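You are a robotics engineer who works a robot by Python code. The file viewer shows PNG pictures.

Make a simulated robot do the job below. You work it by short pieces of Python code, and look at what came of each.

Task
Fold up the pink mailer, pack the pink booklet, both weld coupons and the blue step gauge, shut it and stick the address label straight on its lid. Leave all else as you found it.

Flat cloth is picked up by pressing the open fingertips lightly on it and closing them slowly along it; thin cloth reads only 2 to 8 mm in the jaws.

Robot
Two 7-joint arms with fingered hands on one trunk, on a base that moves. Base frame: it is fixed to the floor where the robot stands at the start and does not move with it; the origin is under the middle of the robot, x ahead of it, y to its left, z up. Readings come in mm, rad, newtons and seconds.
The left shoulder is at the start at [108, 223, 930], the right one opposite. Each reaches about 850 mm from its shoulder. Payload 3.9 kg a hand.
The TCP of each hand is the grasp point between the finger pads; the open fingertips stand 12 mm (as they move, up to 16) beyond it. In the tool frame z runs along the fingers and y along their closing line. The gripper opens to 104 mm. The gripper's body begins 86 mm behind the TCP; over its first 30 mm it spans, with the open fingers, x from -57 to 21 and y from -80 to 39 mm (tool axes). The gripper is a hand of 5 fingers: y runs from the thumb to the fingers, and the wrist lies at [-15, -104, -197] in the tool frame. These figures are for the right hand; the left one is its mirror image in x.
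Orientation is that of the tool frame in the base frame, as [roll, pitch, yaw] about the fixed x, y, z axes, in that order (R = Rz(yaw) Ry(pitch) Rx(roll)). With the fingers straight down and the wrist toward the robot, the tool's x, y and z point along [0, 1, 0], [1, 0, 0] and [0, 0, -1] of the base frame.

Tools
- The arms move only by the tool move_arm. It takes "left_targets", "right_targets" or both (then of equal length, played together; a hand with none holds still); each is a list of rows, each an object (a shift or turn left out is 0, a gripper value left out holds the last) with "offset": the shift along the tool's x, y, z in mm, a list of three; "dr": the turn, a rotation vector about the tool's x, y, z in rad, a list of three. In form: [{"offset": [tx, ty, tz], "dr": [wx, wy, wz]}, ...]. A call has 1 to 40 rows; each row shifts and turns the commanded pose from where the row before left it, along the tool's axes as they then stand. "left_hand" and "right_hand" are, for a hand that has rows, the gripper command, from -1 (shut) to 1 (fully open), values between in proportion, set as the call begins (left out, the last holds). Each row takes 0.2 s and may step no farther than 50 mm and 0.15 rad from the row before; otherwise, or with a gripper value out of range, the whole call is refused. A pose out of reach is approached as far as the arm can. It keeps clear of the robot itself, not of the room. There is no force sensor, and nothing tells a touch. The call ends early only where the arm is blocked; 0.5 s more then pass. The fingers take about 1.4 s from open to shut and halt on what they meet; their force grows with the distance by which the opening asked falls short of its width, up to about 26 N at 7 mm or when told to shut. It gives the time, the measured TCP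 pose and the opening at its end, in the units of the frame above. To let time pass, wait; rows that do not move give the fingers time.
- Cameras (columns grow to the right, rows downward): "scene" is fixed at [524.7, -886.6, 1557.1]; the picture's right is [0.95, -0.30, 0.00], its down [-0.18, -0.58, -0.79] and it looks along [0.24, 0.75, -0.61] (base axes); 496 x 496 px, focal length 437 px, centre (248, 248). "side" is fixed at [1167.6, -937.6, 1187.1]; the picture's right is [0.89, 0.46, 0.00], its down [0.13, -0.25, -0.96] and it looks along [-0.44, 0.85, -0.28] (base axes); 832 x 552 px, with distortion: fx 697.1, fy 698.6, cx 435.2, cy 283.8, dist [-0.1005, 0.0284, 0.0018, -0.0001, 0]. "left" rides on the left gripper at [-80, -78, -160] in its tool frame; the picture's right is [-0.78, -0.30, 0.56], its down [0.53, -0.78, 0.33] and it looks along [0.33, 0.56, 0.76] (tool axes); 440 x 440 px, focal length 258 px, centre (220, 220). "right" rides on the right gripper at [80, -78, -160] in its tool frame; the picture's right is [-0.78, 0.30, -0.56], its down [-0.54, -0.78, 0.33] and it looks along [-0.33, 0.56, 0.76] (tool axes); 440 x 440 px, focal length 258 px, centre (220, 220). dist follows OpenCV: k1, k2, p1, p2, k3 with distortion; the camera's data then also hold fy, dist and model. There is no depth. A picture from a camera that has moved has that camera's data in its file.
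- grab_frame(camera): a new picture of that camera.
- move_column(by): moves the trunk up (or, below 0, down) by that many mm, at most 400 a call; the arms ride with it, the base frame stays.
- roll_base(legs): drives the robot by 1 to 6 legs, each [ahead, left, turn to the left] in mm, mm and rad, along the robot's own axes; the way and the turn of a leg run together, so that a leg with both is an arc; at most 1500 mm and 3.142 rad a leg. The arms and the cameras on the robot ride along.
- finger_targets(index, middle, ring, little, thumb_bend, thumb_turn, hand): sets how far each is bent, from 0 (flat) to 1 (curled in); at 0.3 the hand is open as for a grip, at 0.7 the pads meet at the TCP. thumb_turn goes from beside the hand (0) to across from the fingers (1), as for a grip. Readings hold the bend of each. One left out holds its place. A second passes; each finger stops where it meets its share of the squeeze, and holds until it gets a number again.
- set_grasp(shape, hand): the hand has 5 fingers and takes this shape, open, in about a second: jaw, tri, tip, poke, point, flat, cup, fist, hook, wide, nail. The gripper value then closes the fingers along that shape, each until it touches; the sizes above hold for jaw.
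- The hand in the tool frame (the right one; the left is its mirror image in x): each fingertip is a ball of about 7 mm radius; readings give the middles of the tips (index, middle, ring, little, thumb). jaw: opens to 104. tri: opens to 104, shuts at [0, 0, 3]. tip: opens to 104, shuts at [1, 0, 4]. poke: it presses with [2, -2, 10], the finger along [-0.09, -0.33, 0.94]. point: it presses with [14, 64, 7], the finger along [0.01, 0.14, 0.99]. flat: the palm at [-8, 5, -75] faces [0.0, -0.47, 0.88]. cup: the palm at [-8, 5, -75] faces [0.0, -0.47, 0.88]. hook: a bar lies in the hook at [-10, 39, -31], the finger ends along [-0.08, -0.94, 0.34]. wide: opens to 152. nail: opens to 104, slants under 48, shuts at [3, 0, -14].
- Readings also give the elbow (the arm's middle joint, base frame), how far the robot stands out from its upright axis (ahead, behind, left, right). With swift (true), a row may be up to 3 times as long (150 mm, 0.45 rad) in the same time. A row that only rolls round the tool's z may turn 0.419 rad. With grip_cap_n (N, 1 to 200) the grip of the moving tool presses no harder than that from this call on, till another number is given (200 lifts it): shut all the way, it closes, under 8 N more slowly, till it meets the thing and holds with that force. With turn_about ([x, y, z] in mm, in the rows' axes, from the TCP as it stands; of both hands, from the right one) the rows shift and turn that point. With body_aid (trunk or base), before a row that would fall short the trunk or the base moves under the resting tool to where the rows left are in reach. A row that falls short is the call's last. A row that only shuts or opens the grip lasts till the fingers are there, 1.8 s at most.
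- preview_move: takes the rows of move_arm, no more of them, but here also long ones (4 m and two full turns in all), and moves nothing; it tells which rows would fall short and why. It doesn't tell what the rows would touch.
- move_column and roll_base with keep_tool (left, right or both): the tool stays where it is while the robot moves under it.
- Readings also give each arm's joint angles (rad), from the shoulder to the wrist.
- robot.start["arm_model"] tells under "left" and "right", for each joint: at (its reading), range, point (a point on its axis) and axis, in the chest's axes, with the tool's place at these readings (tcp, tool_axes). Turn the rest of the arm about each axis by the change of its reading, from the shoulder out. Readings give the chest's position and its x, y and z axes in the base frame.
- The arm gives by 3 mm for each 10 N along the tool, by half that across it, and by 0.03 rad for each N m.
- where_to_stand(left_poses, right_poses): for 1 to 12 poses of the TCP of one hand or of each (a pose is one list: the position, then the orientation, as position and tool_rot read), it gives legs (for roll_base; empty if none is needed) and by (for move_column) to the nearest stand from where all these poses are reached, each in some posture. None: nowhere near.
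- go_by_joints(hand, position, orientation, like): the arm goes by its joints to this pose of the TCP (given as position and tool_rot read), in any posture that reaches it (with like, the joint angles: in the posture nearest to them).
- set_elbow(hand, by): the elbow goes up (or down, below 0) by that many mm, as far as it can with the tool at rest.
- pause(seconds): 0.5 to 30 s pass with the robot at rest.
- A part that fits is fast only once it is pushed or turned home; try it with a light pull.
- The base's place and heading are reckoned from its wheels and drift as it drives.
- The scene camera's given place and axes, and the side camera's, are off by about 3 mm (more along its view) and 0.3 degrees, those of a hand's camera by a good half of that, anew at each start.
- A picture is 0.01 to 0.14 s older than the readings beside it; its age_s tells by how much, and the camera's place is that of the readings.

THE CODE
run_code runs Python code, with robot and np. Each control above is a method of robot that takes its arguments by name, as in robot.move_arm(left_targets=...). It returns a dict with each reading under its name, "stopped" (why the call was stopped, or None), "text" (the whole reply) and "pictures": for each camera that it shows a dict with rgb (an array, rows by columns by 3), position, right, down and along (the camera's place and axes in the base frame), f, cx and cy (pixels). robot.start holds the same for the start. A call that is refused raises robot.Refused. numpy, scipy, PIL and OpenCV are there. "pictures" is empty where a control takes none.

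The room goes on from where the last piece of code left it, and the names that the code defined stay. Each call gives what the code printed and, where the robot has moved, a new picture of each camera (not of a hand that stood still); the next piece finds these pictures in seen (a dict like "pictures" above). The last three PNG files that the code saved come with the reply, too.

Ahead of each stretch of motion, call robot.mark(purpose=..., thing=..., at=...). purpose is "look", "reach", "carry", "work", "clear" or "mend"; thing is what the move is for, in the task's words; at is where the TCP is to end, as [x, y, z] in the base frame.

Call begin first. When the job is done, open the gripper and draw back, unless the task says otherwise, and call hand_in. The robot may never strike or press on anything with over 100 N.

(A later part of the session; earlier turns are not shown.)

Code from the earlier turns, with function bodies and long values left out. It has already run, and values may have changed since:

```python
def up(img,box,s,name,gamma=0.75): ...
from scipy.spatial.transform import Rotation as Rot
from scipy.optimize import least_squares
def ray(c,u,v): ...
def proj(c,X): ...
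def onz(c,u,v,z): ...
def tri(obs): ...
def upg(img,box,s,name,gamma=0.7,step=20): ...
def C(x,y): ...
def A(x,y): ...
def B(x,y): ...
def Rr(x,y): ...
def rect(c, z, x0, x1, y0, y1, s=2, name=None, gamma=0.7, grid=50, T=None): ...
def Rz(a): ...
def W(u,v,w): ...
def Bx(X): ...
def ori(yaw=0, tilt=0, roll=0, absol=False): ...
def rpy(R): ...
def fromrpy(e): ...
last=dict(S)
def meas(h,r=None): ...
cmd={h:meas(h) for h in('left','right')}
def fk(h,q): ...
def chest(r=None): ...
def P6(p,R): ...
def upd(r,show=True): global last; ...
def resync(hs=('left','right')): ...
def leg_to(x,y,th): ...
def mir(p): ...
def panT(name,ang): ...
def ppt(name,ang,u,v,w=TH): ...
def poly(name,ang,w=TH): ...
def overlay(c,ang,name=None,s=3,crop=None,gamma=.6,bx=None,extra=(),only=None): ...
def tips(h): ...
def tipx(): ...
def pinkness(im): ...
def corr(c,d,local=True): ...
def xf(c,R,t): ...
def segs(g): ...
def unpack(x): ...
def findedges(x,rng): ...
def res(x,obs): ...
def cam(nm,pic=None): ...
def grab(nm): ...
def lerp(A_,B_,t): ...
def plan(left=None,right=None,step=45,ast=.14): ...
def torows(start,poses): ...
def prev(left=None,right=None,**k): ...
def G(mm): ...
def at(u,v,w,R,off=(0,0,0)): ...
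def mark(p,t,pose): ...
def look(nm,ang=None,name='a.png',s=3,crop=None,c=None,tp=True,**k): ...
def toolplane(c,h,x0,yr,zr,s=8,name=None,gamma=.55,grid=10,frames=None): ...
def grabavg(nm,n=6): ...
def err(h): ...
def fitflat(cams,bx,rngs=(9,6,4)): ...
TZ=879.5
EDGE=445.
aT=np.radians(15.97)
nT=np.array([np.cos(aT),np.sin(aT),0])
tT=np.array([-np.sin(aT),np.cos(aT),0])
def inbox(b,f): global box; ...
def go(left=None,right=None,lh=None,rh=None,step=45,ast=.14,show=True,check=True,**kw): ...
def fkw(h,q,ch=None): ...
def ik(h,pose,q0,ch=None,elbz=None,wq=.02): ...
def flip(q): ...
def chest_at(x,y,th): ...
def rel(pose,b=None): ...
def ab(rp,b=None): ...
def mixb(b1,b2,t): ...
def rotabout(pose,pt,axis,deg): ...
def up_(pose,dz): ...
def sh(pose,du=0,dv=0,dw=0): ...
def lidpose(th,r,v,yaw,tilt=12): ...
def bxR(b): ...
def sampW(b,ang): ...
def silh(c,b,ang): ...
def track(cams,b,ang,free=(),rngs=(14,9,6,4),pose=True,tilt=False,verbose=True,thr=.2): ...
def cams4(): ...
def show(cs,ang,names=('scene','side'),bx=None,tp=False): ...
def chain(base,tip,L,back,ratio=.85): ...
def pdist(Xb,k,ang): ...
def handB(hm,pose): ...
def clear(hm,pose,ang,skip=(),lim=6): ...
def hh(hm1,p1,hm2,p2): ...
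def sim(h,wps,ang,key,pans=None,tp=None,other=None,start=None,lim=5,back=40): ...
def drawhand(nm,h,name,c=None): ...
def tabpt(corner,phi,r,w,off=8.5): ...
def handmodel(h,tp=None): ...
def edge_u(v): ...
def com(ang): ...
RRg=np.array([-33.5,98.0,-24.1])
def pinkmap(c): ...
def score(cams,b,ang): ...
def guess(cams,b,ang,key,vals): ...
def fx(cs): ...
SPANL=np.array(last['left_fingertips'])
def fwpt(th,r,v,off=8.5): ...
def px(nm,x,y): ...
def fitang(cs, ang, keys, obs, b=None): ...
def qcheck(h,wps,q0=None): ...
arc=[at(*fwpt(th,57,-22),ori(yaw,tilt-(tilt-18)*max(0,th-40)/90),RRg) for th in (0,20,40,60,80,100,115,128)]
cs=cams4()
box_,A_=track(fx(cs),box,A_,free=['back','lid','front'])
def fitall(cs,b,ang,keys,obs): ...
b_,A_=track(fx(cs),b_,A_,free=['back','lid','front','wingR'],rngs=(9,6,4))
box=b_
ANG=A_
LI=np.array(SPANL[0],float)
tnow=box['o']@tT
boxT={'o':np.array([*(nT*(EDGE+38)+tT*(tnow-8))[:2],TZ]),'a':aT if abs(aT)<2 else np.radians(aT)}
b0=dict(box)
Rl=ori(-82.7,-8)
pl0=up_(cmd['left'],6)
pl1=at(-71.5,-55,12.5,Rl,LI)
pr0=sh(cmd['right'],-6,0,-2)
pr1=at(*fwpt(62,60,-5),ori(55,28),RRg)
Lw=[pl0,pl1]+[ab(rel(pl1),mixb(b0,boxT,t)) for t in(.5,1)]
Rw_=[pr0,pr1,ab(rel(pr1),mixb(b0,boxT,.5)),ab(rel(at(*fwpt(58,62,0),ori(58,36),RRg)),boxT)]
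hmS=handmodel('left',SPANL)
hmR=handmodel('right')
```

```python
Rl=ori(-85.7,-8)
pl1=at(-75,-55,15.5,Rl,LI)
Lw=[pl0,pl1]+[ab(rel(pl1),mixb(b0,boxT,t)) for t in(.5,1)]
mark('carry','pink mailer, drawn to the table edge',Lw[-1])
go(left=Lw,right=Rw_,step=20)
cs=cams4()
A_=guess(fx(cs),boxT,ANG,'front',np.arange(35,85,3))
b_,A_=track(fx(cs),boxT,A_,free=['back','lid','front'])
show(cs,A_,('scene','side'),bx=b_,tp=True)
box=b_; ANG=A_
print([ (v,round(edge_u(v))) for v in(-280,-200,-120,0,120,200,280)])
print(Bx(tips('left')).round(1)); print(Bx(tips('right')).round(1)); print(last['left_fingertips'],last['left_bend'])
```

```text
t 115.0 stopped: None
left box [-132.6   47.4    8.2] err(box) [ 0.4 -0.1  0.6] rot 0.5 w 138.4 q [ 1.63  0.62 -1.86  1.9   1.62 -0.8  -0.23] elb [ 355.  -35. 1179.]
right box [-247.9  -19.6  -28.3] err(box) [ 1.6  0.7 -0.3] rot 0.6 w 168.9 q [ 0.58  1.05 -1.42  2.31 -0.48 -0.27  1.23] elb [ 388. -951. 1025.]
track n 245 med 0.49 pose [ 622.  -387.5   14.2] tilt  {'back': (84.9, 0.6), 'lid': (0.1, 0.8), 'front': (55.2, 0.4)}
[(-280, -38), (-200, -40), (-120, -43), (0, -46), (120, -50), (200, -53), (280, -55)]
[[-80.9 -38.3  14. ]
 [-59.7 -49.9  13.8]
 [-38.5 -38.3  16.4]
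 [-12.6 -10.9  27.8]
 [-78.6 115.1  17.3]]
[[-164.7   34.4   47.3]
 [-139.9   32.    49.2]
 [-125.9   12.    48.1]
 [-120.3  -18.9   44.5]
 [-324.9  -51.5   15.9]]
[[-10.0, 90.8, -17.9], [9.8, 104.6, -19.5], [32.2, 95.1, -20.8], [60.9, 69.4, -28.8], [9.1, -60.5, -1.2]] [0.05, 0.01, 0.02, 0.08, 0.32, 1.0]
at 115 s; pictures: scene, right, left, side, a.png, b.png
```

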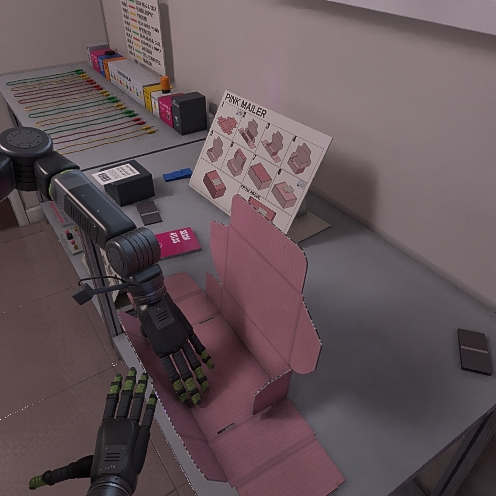

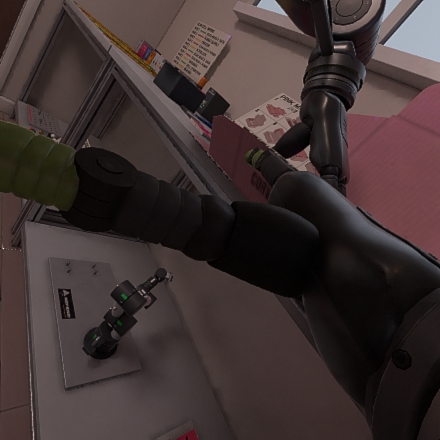

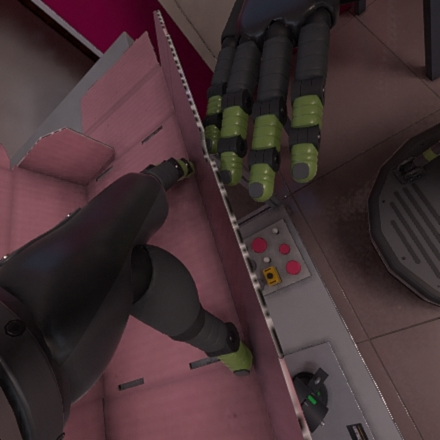

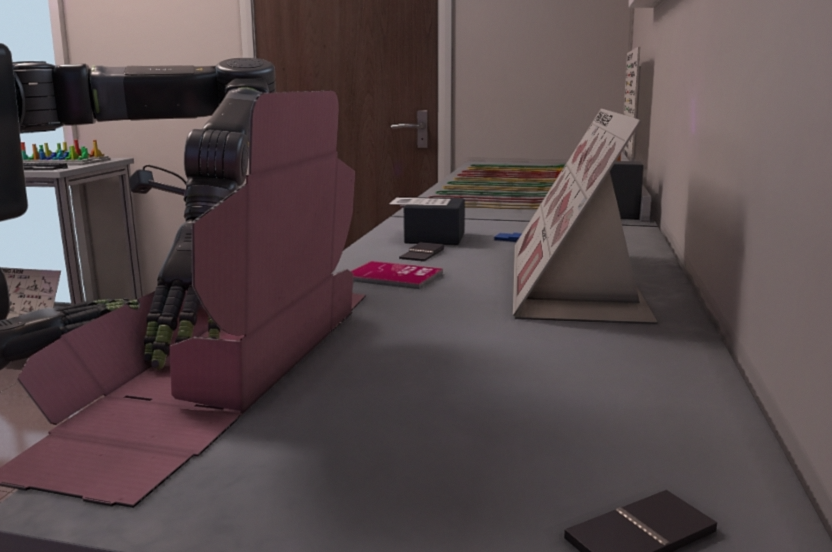

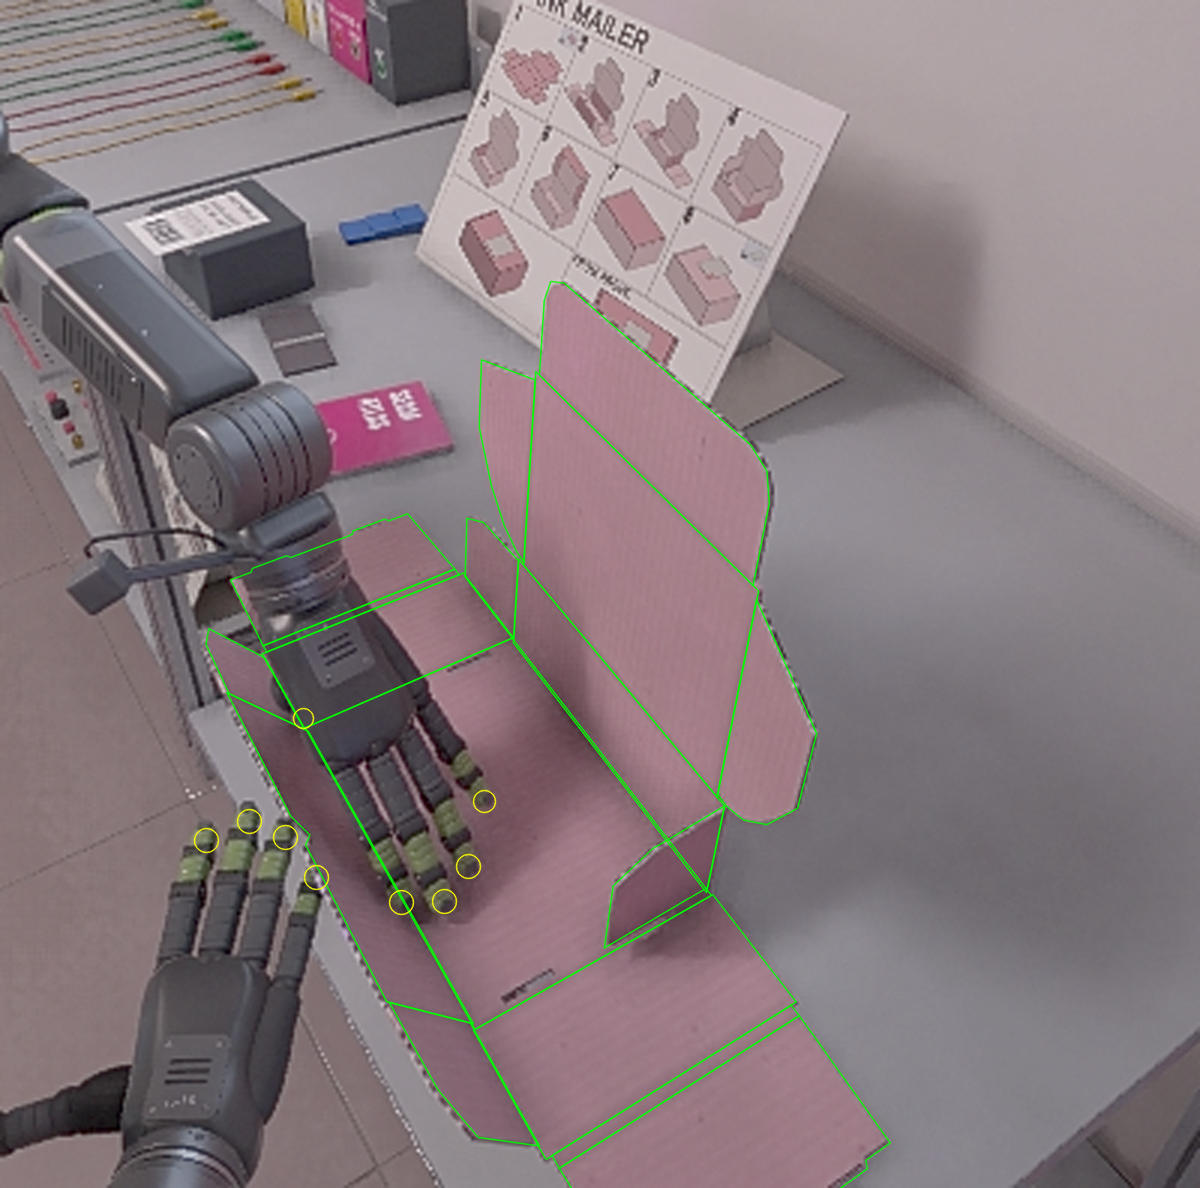

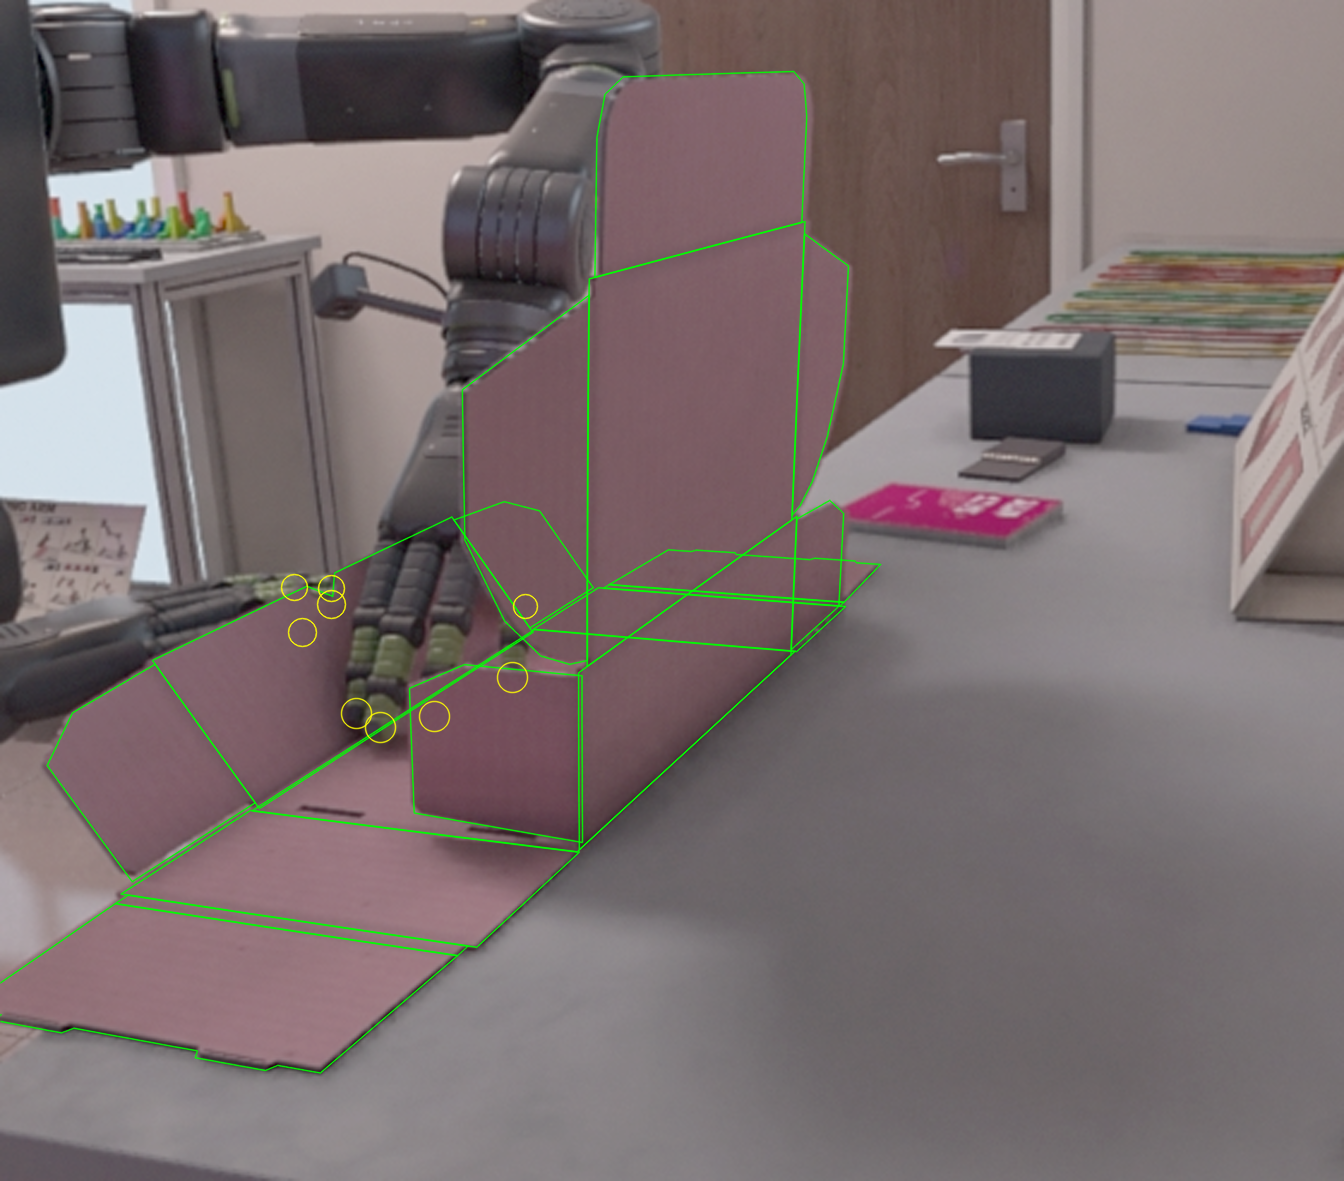

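```python
def twopt(pA,pB,tA,tB,roll=0):
    # pose putting tool point tA at box point pA, with tool point tB toward pB (yaw and tilt solved)
    def f(x):
        R=ori(x[0],x[1],roll); d=Rz(box['a']).T@R@(np.array(tB)-np.array(tA)); e=np.array(pB,float)-pA; return d/np.linalg.norm(d)-e/np.linalg.norm(e)
    e=np.array(pA,float)-pB; s=least_squares(f,[np.degrees(np.arctan2(e[1],e[0])),0]); print('yaw,tilt',s.x.round(1)); return at(*pA,ori(*s.x,roll),tA)
tpL=np.array(last['left_fingertips']); hmL=handmodel('left')
hA=twopt((27,14,13),(8,178,14),tpL[1],tpL[4]); hB=twopt((27,14,8.3-12),(8,178,9.7-6),tpL[1],tpL[4])
print(Bx(tpL@hA[1].T+hA[0]).round(1))
hC=twopt((27,14,8.3),(8,178,9.7),tpL[1],tpL[4])
print(clear(hmL,hC,{**ANG,'front':134},lim=20))
rA=at(*fwpt(33,62,20),ori(55,38),RRg)
l0=sh(cmd['left'],2,0,0); lmid=up_(lerp(cmd['left'],hA,.5),6)
qcheck('right',[rA]); qcheck('left',[lmid,hA,hB])
sim('left',[l0,lmid,hA],{**ANG,'front':38},None)
arc=[at(*fwpt(th,r,20),ori(55,38-20*max(0,th-40)/90),RRg) for th,r in ((45,62),(60,62),(80,62),(100,62),(115,62),(130,62))]
sim('right',arc,{**ANG,'front':35},'front',pans=['front','ftR'],other=(hmL,hC),start=rA)
qcheck('right',[rA]+arc)
```

```text
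yaw,tilt [-83.6  -6.7]
yaw,tilt [-83.6  -8.9]
[[  5.8  25.6  13. ]
 [ 27.   14.   13. ]
 [ 48.2  25.7  15.4]
 [ 74.   53.3  26.3]
 [  7.9 179.   14. ]]
yaw,tilt [-83.6  -6.8]
{'base': (-0.9, 'middle3'), 'front': (14.3, 'index1'), 'back': (-2.9, 'little3'), 'lid': (16.5, 'palm'), 'ftL': (16.9, 'thumb1'), 'outL': (-1.3, 'thumb3'), 'rimL': (10.9, 'thumb3'), 'inL': (17.4, 'thumb3'), 'wingL': (18.2, 'palm'), 'table': (0.7, 'thumb3')}
right ['j4 0.25 e0']
left ['j3 0.71 e0', 'j3 0.70 e0', 'j3 0.69 e0']
0 None None None {'base': (3.2, 'middle3'), 'front': (-0.3, 'index3'), 'ftL': (3.4, 'thumb3')} 
1 None None None {'base': (4.3, 'middle3')} 
2 None None None {'base': (3.8, 'middle3'), 'back': (-2.5, 'little3'), 'outL': (3.0, 'thumb3')} 
0 front 44.0 (np.float64(0.3), 'front', 'ring3') {} (118, 'ring3', 'index2')
1 front 60.0 (np.float64(0.3), 'front', 'little3') {} (107, 'ring3', 'index1')
2 front 81.5 (np.float64(0.2), 'front', 'little3') {} (90, 'ring3', 'index1')
3 front 101.5 (np.float64(0.1), 'front', 'little3') {} (70, 'ring3', 'index1')
4 front 116.0 (np.float64(0.5), 'front', 'little3') {} (55, 'ring3', 'index1')
5 front 129.5 (np.float64(0.1), 'front', 'ring3') {} (41, 'ring3', 'index2')
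right ['j4 0.25 e0', 'j4 0.21 e0', 'j4 0.16 e0', 'j4 0.13 e0', 'j4 0.15 e0', 'j4 0.18 e0', 'j4 0.22 e0']
at 115 s; pictures: none, as the robot has not moved
```

```python
hA=twopt((23,14,13),(8,178,14),tpL[1],tpL[4]); hB=twopt((23,14,8.3-12),(8,178,9.7-6),tpL[1],tpL[4])
rA=at(*fwpt(33,62,20),ori(58,38),RRg)
mark('reach','pink mailer, held down',hB)
go(left=[l0,lmid,hA,hB],right=[lerp(cmd['right'],rA,.7),rA],step=[30,35,35,6])
cs=cams4()
A_=guess(fx(cs),box,ANG,'front',np.arange(25,65,3))
b_,A_=track(fx(cs),box,A_,free=['back','lid','front'])
show(cs,A_,('scene',),bx=b_,tp=True)
box=b_; ANG=A_
print(Bx(tips('left')).round(1)); print(Bx(tips('right')).round(1)); print(last['left_fingertips'],last['left_bend'])
```

```text
yaw,tilt [-85.   -6.7]
yaw,tilt [-85.   -8.9]
t 117.1 stopped: None
left box [  5.1 119.3   1. ] err(box) [1.1 0.2 7.8] rot 1.8 w 141.9 q [ 1.54  0.66 -1.76  1.56  1.86 -0.92 -0.73] elb [ 342.  -28. 1158.]
right box [-196.   -12.6  -50.1] err(box) [-0.5  2.5  1.6] rot 0.6 w 168.9 q [ 0.39  0.97 -1.31  2.25 -0.65 -0.26  1.28] elb [ 365. -941.  992.]
track n 232 med 0.43 pose [ 621.2 -394.5   10.3] tilt  {'back': (84.6, 0.5), 'lid': (0.5, 0.7), 'front': (49.1, 0.4)}
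[[  3.3  29.8  11.2]
 [ 26.1  19.3   7.9]
 [ 46.5  34.8  11.4]
 [ 69.9  65.1  21.4]
 [ -0.6 186.6   9.9]]
[[-173.9   40.9   27.6]
 [-149.1   39.3   29.7]
 [-134.3   19.9   28. ]
 [-126.8  -11.9   24.6]
 [-330.5  -50.    -8. ]]
[[-9.9, 93.8, -22.3], [11.1, 107.8, -20.6], [33.6, 95.2, -22.3], [61.2, 67.6, -28.6], [9.1, -60.5, -1.2]] [0.02, 0.0, 0.03, 0.09, 0.32, 1.0]
at 117 s; pictures: scene, right, left, side, a.png
```

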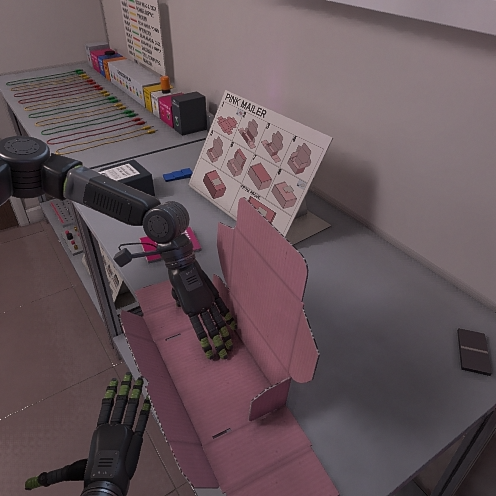

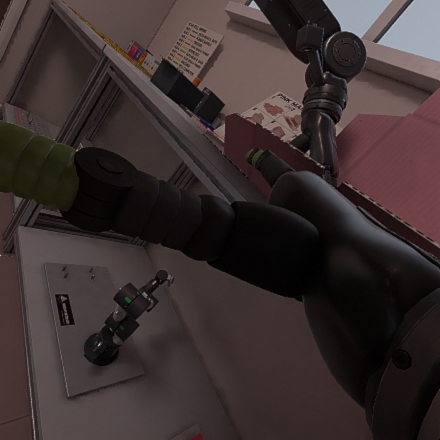

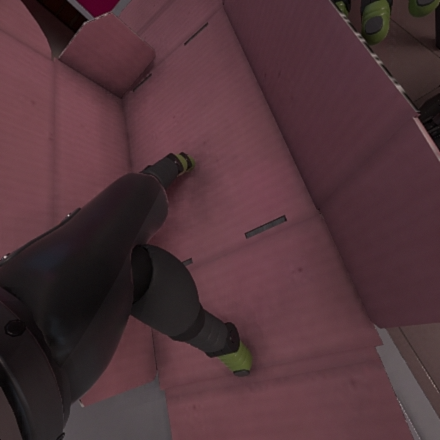

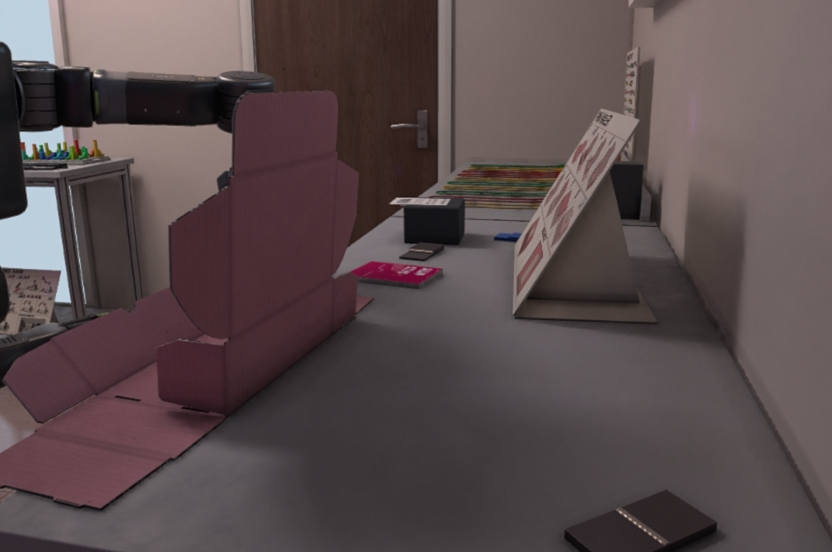

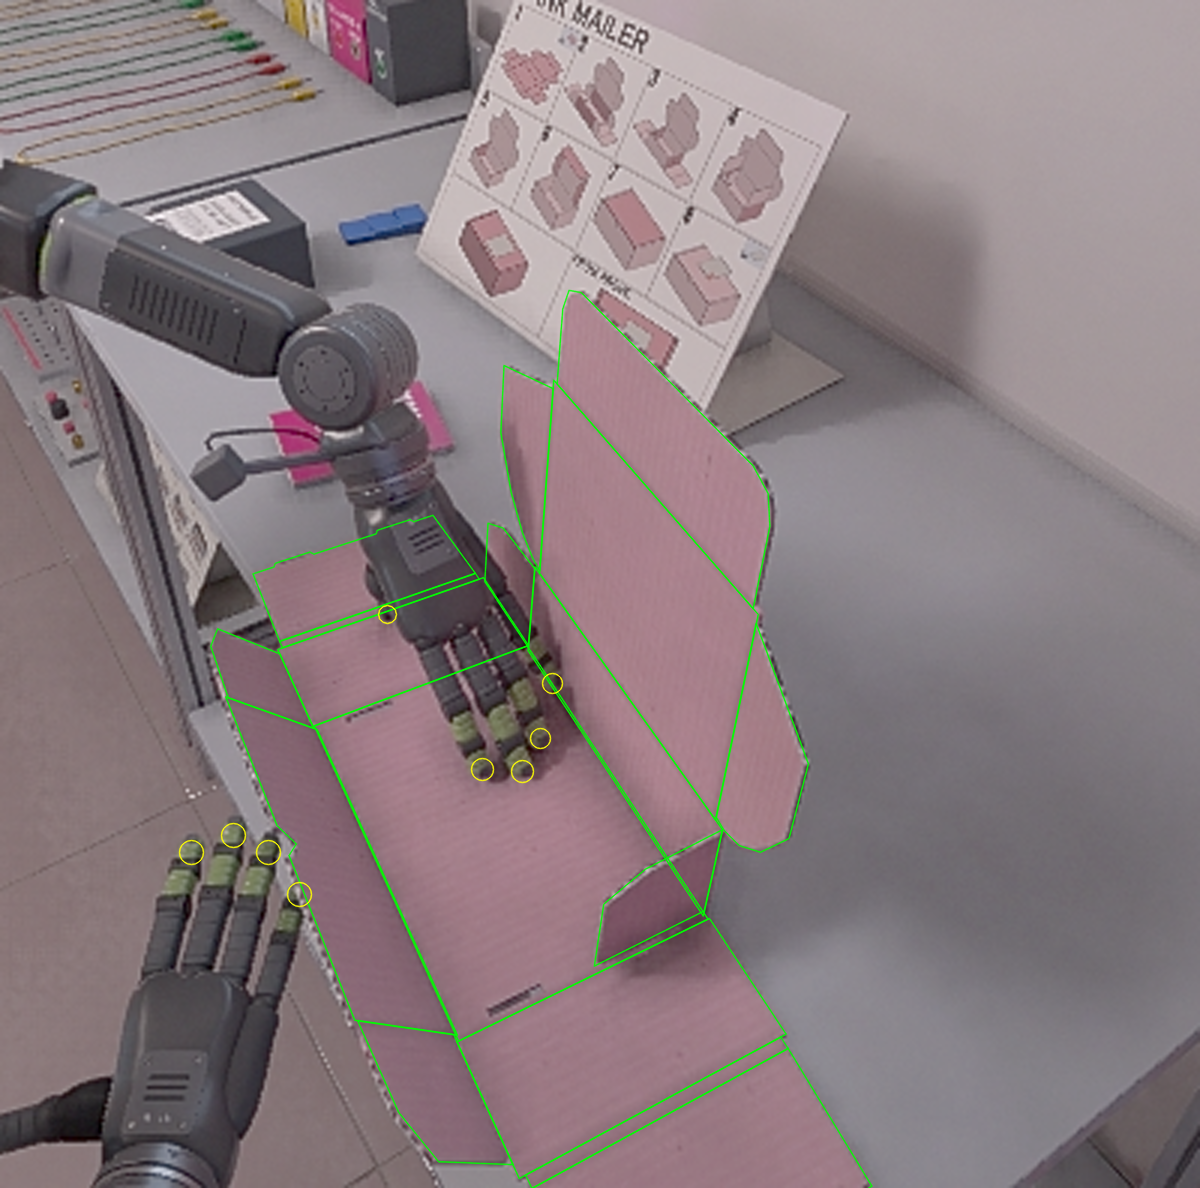

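```python
print([ (v,round(edge_u(v))) for v in(-280,-200,-120,0,120,200,280)])
hmL=handmodel('left'); print(clear(hmL,meas('left'),{**ANG,'front':134},lim=20))
arc=[at(*fwpt(th,r,25),ori(61,38-14*max(0,th-50)/80),RRg) for th,r in ((48,62),(62,62),(80,62),(100,62),(115,62),(130,62))]
sim('right',arc,ANG,'front',pans=['front','ftR'],other=(hmL,meas('left')))
qcheck('right',arc)
mark('work','front wall of the pink mailer',arc[-1])
go(right=arc,step=22)
cs=cams4()
A_=guess(fx(cs),box,ANG,'front',np.arange(90,145,3))
b_,A_=track(fx(cs),box,A_,free=['back','lid','front'])
show(cs,A_,('scene','side','left'),bx=b_,tp=True)
print(Bx(tips('right')).round(1))
```

```text
[(-280, -16), (-200, -24), (-120, -32), (0, -44), (120, -56), (200, -64), (280, -71)]
{'base': (-1.3, 'middle3'), 'front': (9.5, 'index1'), 'back': (1.3, 'little3'), 'ftL': (9.5, 'thumb1'), 'outL': (-1.1, 'thumb3'), 'rimL': (4.4, 'thumb3'), 'inL': (10.4, 'thumb3'), 'table': (0.7, 'middle3')}
0 front 49.60817325901444 (np.float64(0.1), 'front', 'little3') {} (112, 'ring3', 'index2')
1 front 66.10817325901445 (np.float64(0.5), 'front', 'little3') {} (102, 'ring3', 'index1')
2 front 85.60817325901445 (np.float64(0.4), 'front', 'little3') {} (86, 'ring3', 'index1')
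3 front 105.60817325901445 (np.float64(0.4), 'front', 'little3') {} (66, 'ring3', 'index1')
4 front 119.60817325901445 (np.float64(0.4), 'front', 'little3') {} (51, 'ring3', 'index1')
5 front 133.10817325901445 (np.float64(0.6), 'front', 'little3') {} (37, 'ring3', 'index2')
right ['j4 0.25 e0', 'j4 0.21 e0', 'j4 0.19 e0', 'j4 0.21 e0', 'j4 0.24 e0', 'j4 0.28 e0']
t 118.9 stopped: None
left box [  0.5 123.9   0.3] err(box) [ 2.4 -1.9  7.1] rot 0.9 w 143.8 q [ 1.55  0.65 -1.77  1.55  1.85 -0.93 -0.71] elb [ 344.  -26. 1158.]
right box [-112.1  -24.9   -5.9] err(box) [-0.   3.6  2. ] rot 1.0 w 168.9 q [ 1.2   0.93 -1.76  2.24  0.18 -0.45  1.  ] elb [ 475. -901. 1093.]
track n 265 med 0.43 pose [ 634.2 -394.    13.5] tilt  {'back': (84.6, 0.5), 'lid': (0.1, 0.7), 'front': (77.5, 0.3)}
[[ -85.5   49.8   54.9]
 [ -60.6   48.2   54.8]
 [ -46.1   28.5   55.8]
 [ -41.1   -1.    58.1]
 [-244.8  -43.3   55.5]]
at 119 s; pictures: scene, right, side, a.png, b.png, c.png
```

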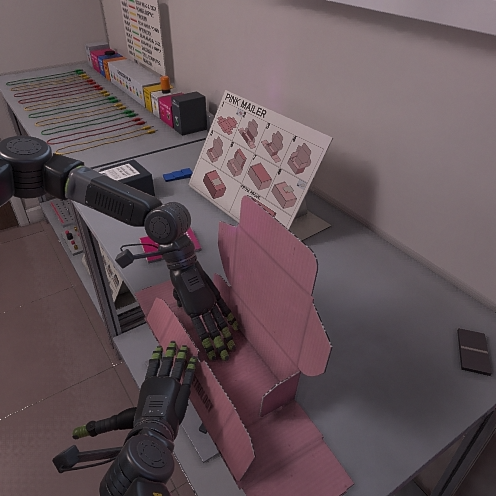

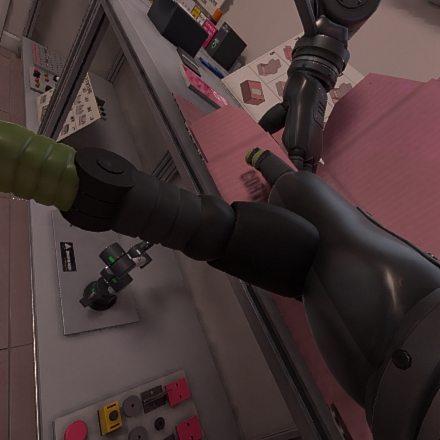

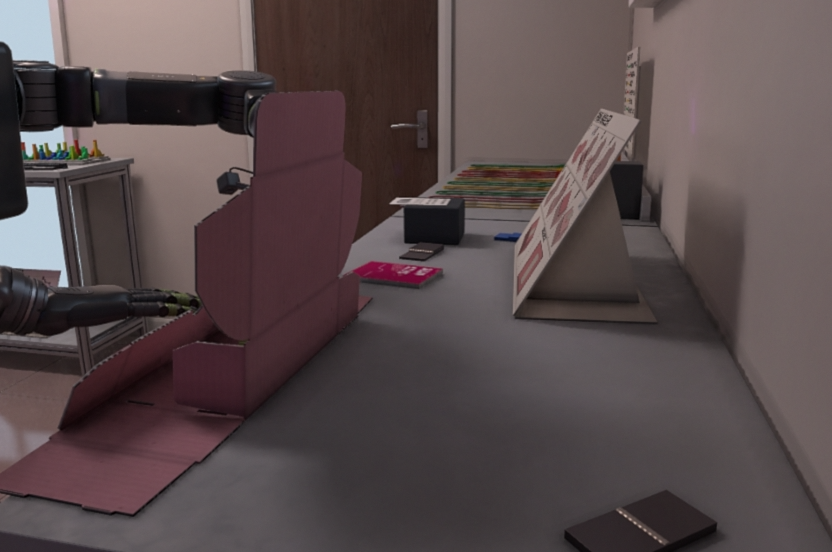

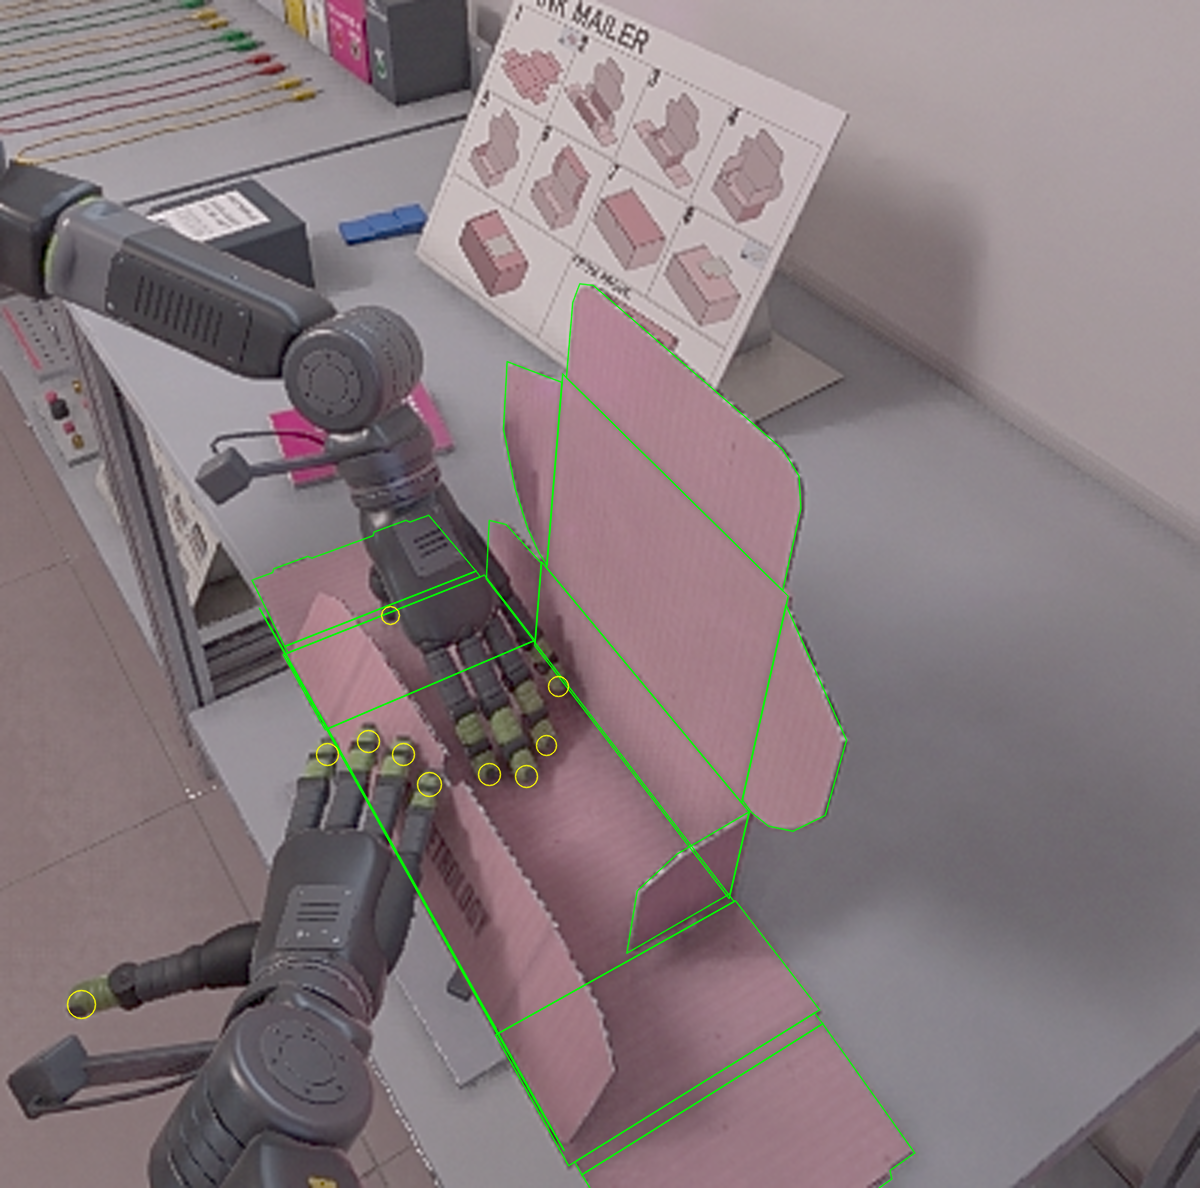

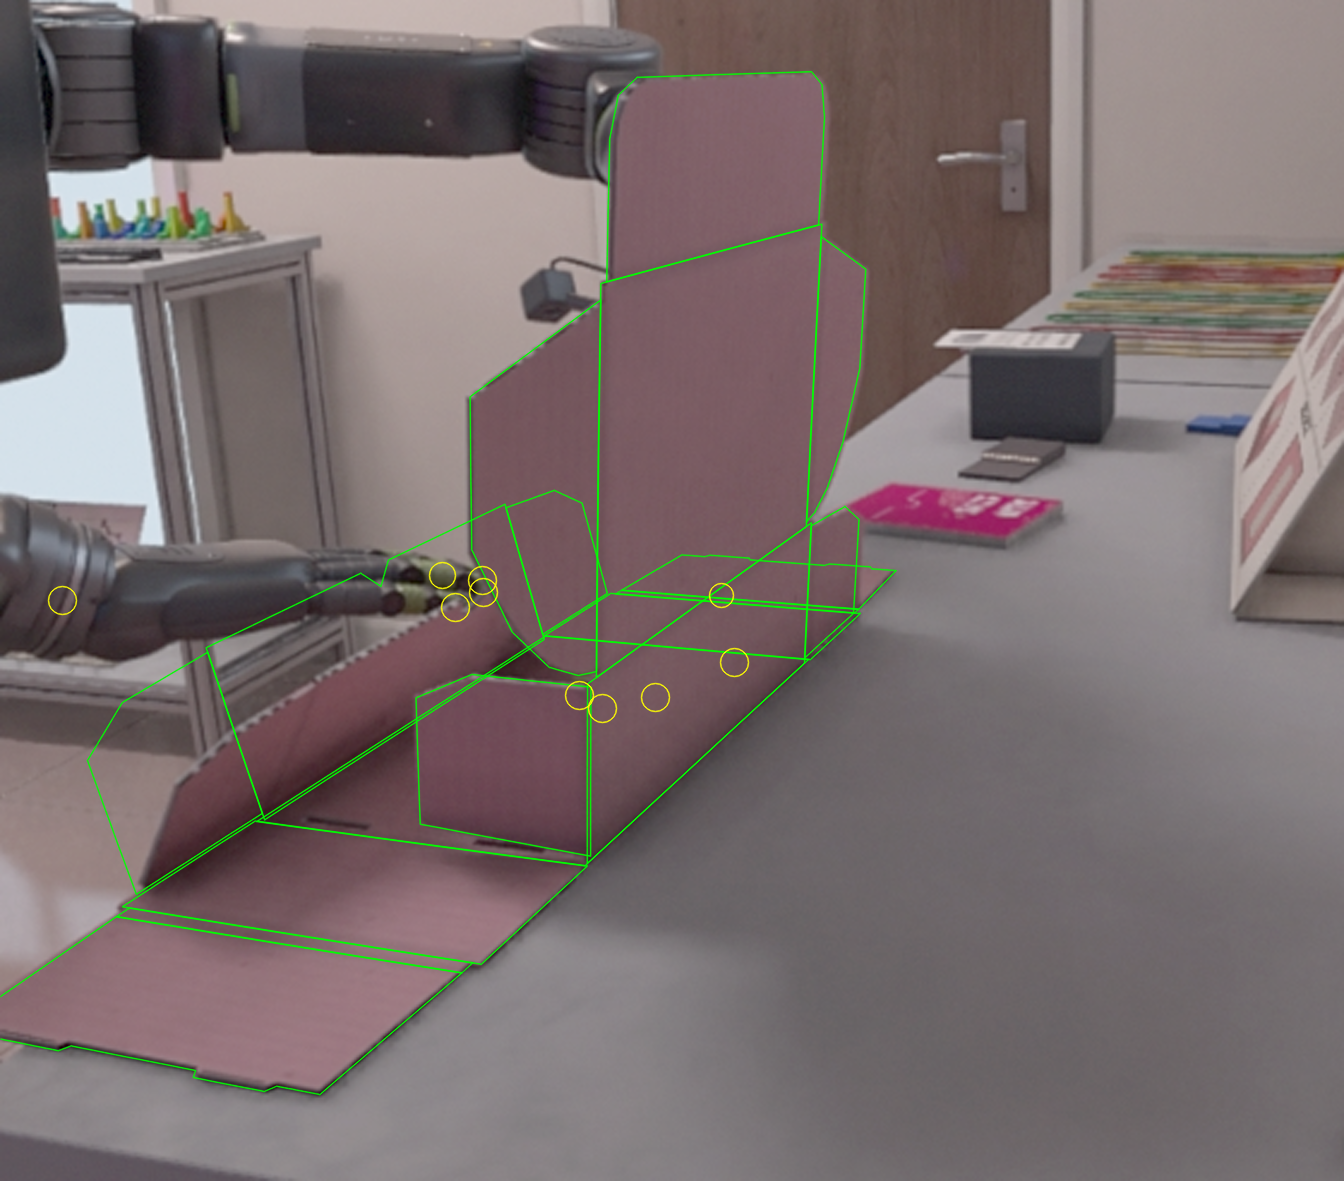

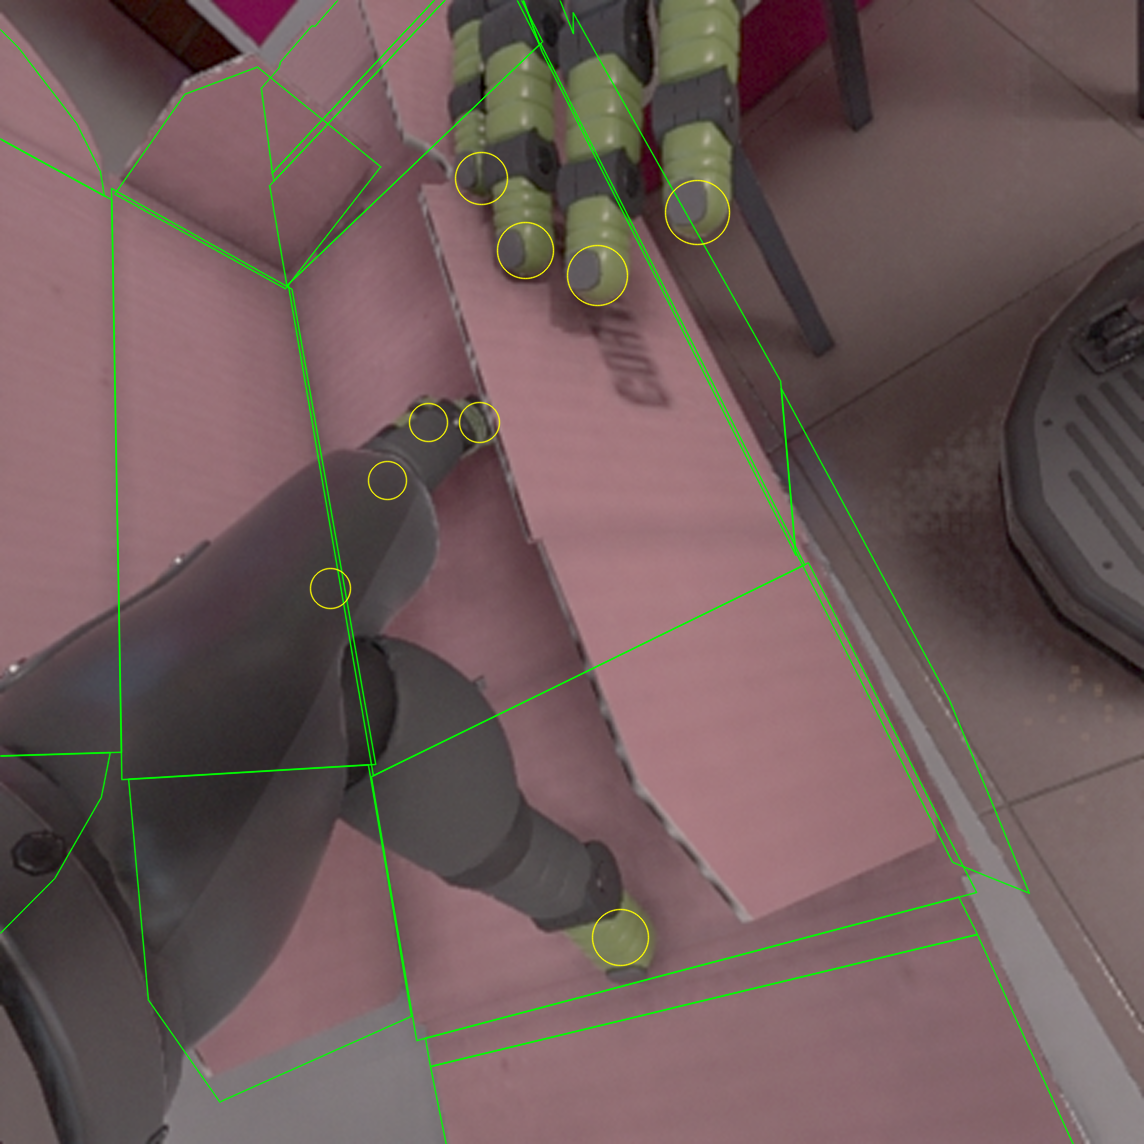

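```python
box=b_
ANG=fitang(cs,{**A_,'front':120},['front'],[('scene',614,1069,'ftR',-136,-191.5),('scene',323,593,'ftL',-136,191.5),('side',178,783,'ftR',-136,-191.5),('left',747,920,'ftL',-136,191.5)])
print(Bx(tips('left')).round(1)); print(Bx(tips('right')).round(1)); print(last['left_fingertips'],last['left_bend'])
print(Rot.from_matrix(cmd['left'][1].T@meas('left')[1]).as_rotvec()*57.3)
hmL=handmodel('left'); print(clear(hmL,meas('left'),{**ANG,'front':133},lim=20)); print(clear(hmR,meas('right'),ANG,lim=20))
print([ (v,round(edge_u(v))) for v in(-280,-200,-120,0,120,200,280)])
```

```text
{'front': np.float64(120.6)} [ 0.5  1.  -1.4 -0.2  0.2  2.4  2.4 13.3]
[[ -5.3  27.8   9.5]
 [ 14.4  14.3   9.7]
 [ 36.   27.5  12.2]
 [ 63.3  59.7  20.8]
 [ -1.4 186.8  10.4]]
[[ -95.4   57.    54.9]
 [ -70.6   54.    54.8]
 [ -57.2   33.6   55.8]
 [ -53.8    3.8   58.1]
 [-259.6  -27.1   55.5]]
[[-9.6, 95.7, -23.0], [8.7, 110.9, -25.3], [31.5, 99.7, -26.0], [61.9, 69.4, -30.2], [10.0, -60.7, -1.5]] [0.02, 0.0, 0.0, 0.07, 0.32, 1.0]
[-0.78511253  0.33606646 -0.07729671]
{'base': (0.3, 'index3'), 'front': (3.4, 'index1'), 'back': (7.8, 'little3'), 'ftL': (7.8, 'thumb1'), 'outL': (-0.6, 'thumb3'), 'rimL': (4.6, 'thumb3'), 'inL': (10.5, 'thumb3'), 'table': (1.4, 'thumb3')}
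{'front': (-0.3, 'little3')}
[(-280, -44), (-200, -48), (-120, -51), (0, -56), (120, -61), (200, -65), (280, -68)]
at 119 s; pictures: none, as the robot has not moved
```

```python
p1=sh(cmd['right'],10,13,-11)
mark('work','front wall of the pink mailer',p1)
go(right=[p1],step=10)
cs=cams4()
def trk(cs,b,ang,free,**k): return track(fx(cs),b,ang,free=free,**k)
b_,A_=trk(cs,box,{**ANG,'front':132},['back','lid','front'],rngs=(7,5,4))
show(cs,A_,('scene','side'),bx=b_,tp=True)
box=b_;print(Bx(tips('right')).round(1))
```

```text
t 119.8 stopped: None
left box [ -5.1 126.2   0.3] err(box) [ 2.6 -2.1  7.1] rot 1.4 w 143.9 q [ 1.54  0.66 -1.76  1.55  1.85 -0.92 -0.71] elb [ 344.  -25. 1156.]
right box [-116.    -5.   -15.5] err(box) [0.2 1.7 3.4] rot 1.1 w 168.9 q [ 1.16  0.88 -1.74  2.19  0.15 -0.45  1.01] elb [ 480. -892. 1079.]
track n 243 med 0.47 pose [ 634.5 -394.2   13.6] tilt  {'back': (84.8, 0.5), 'lid': (-0.2, 0.7), 'front': (132.8, 0.5)}
[[ -85.5   67.8   46. ]
 [ -60.8   64.6   46.1]
 [ -48.    45.6   47. ]
 [ -42.4   13.9   51.6]
 [-250.5  -14.8   44.5]]
at 120 s; pictures: scene, right, side, a.png, b.png
```

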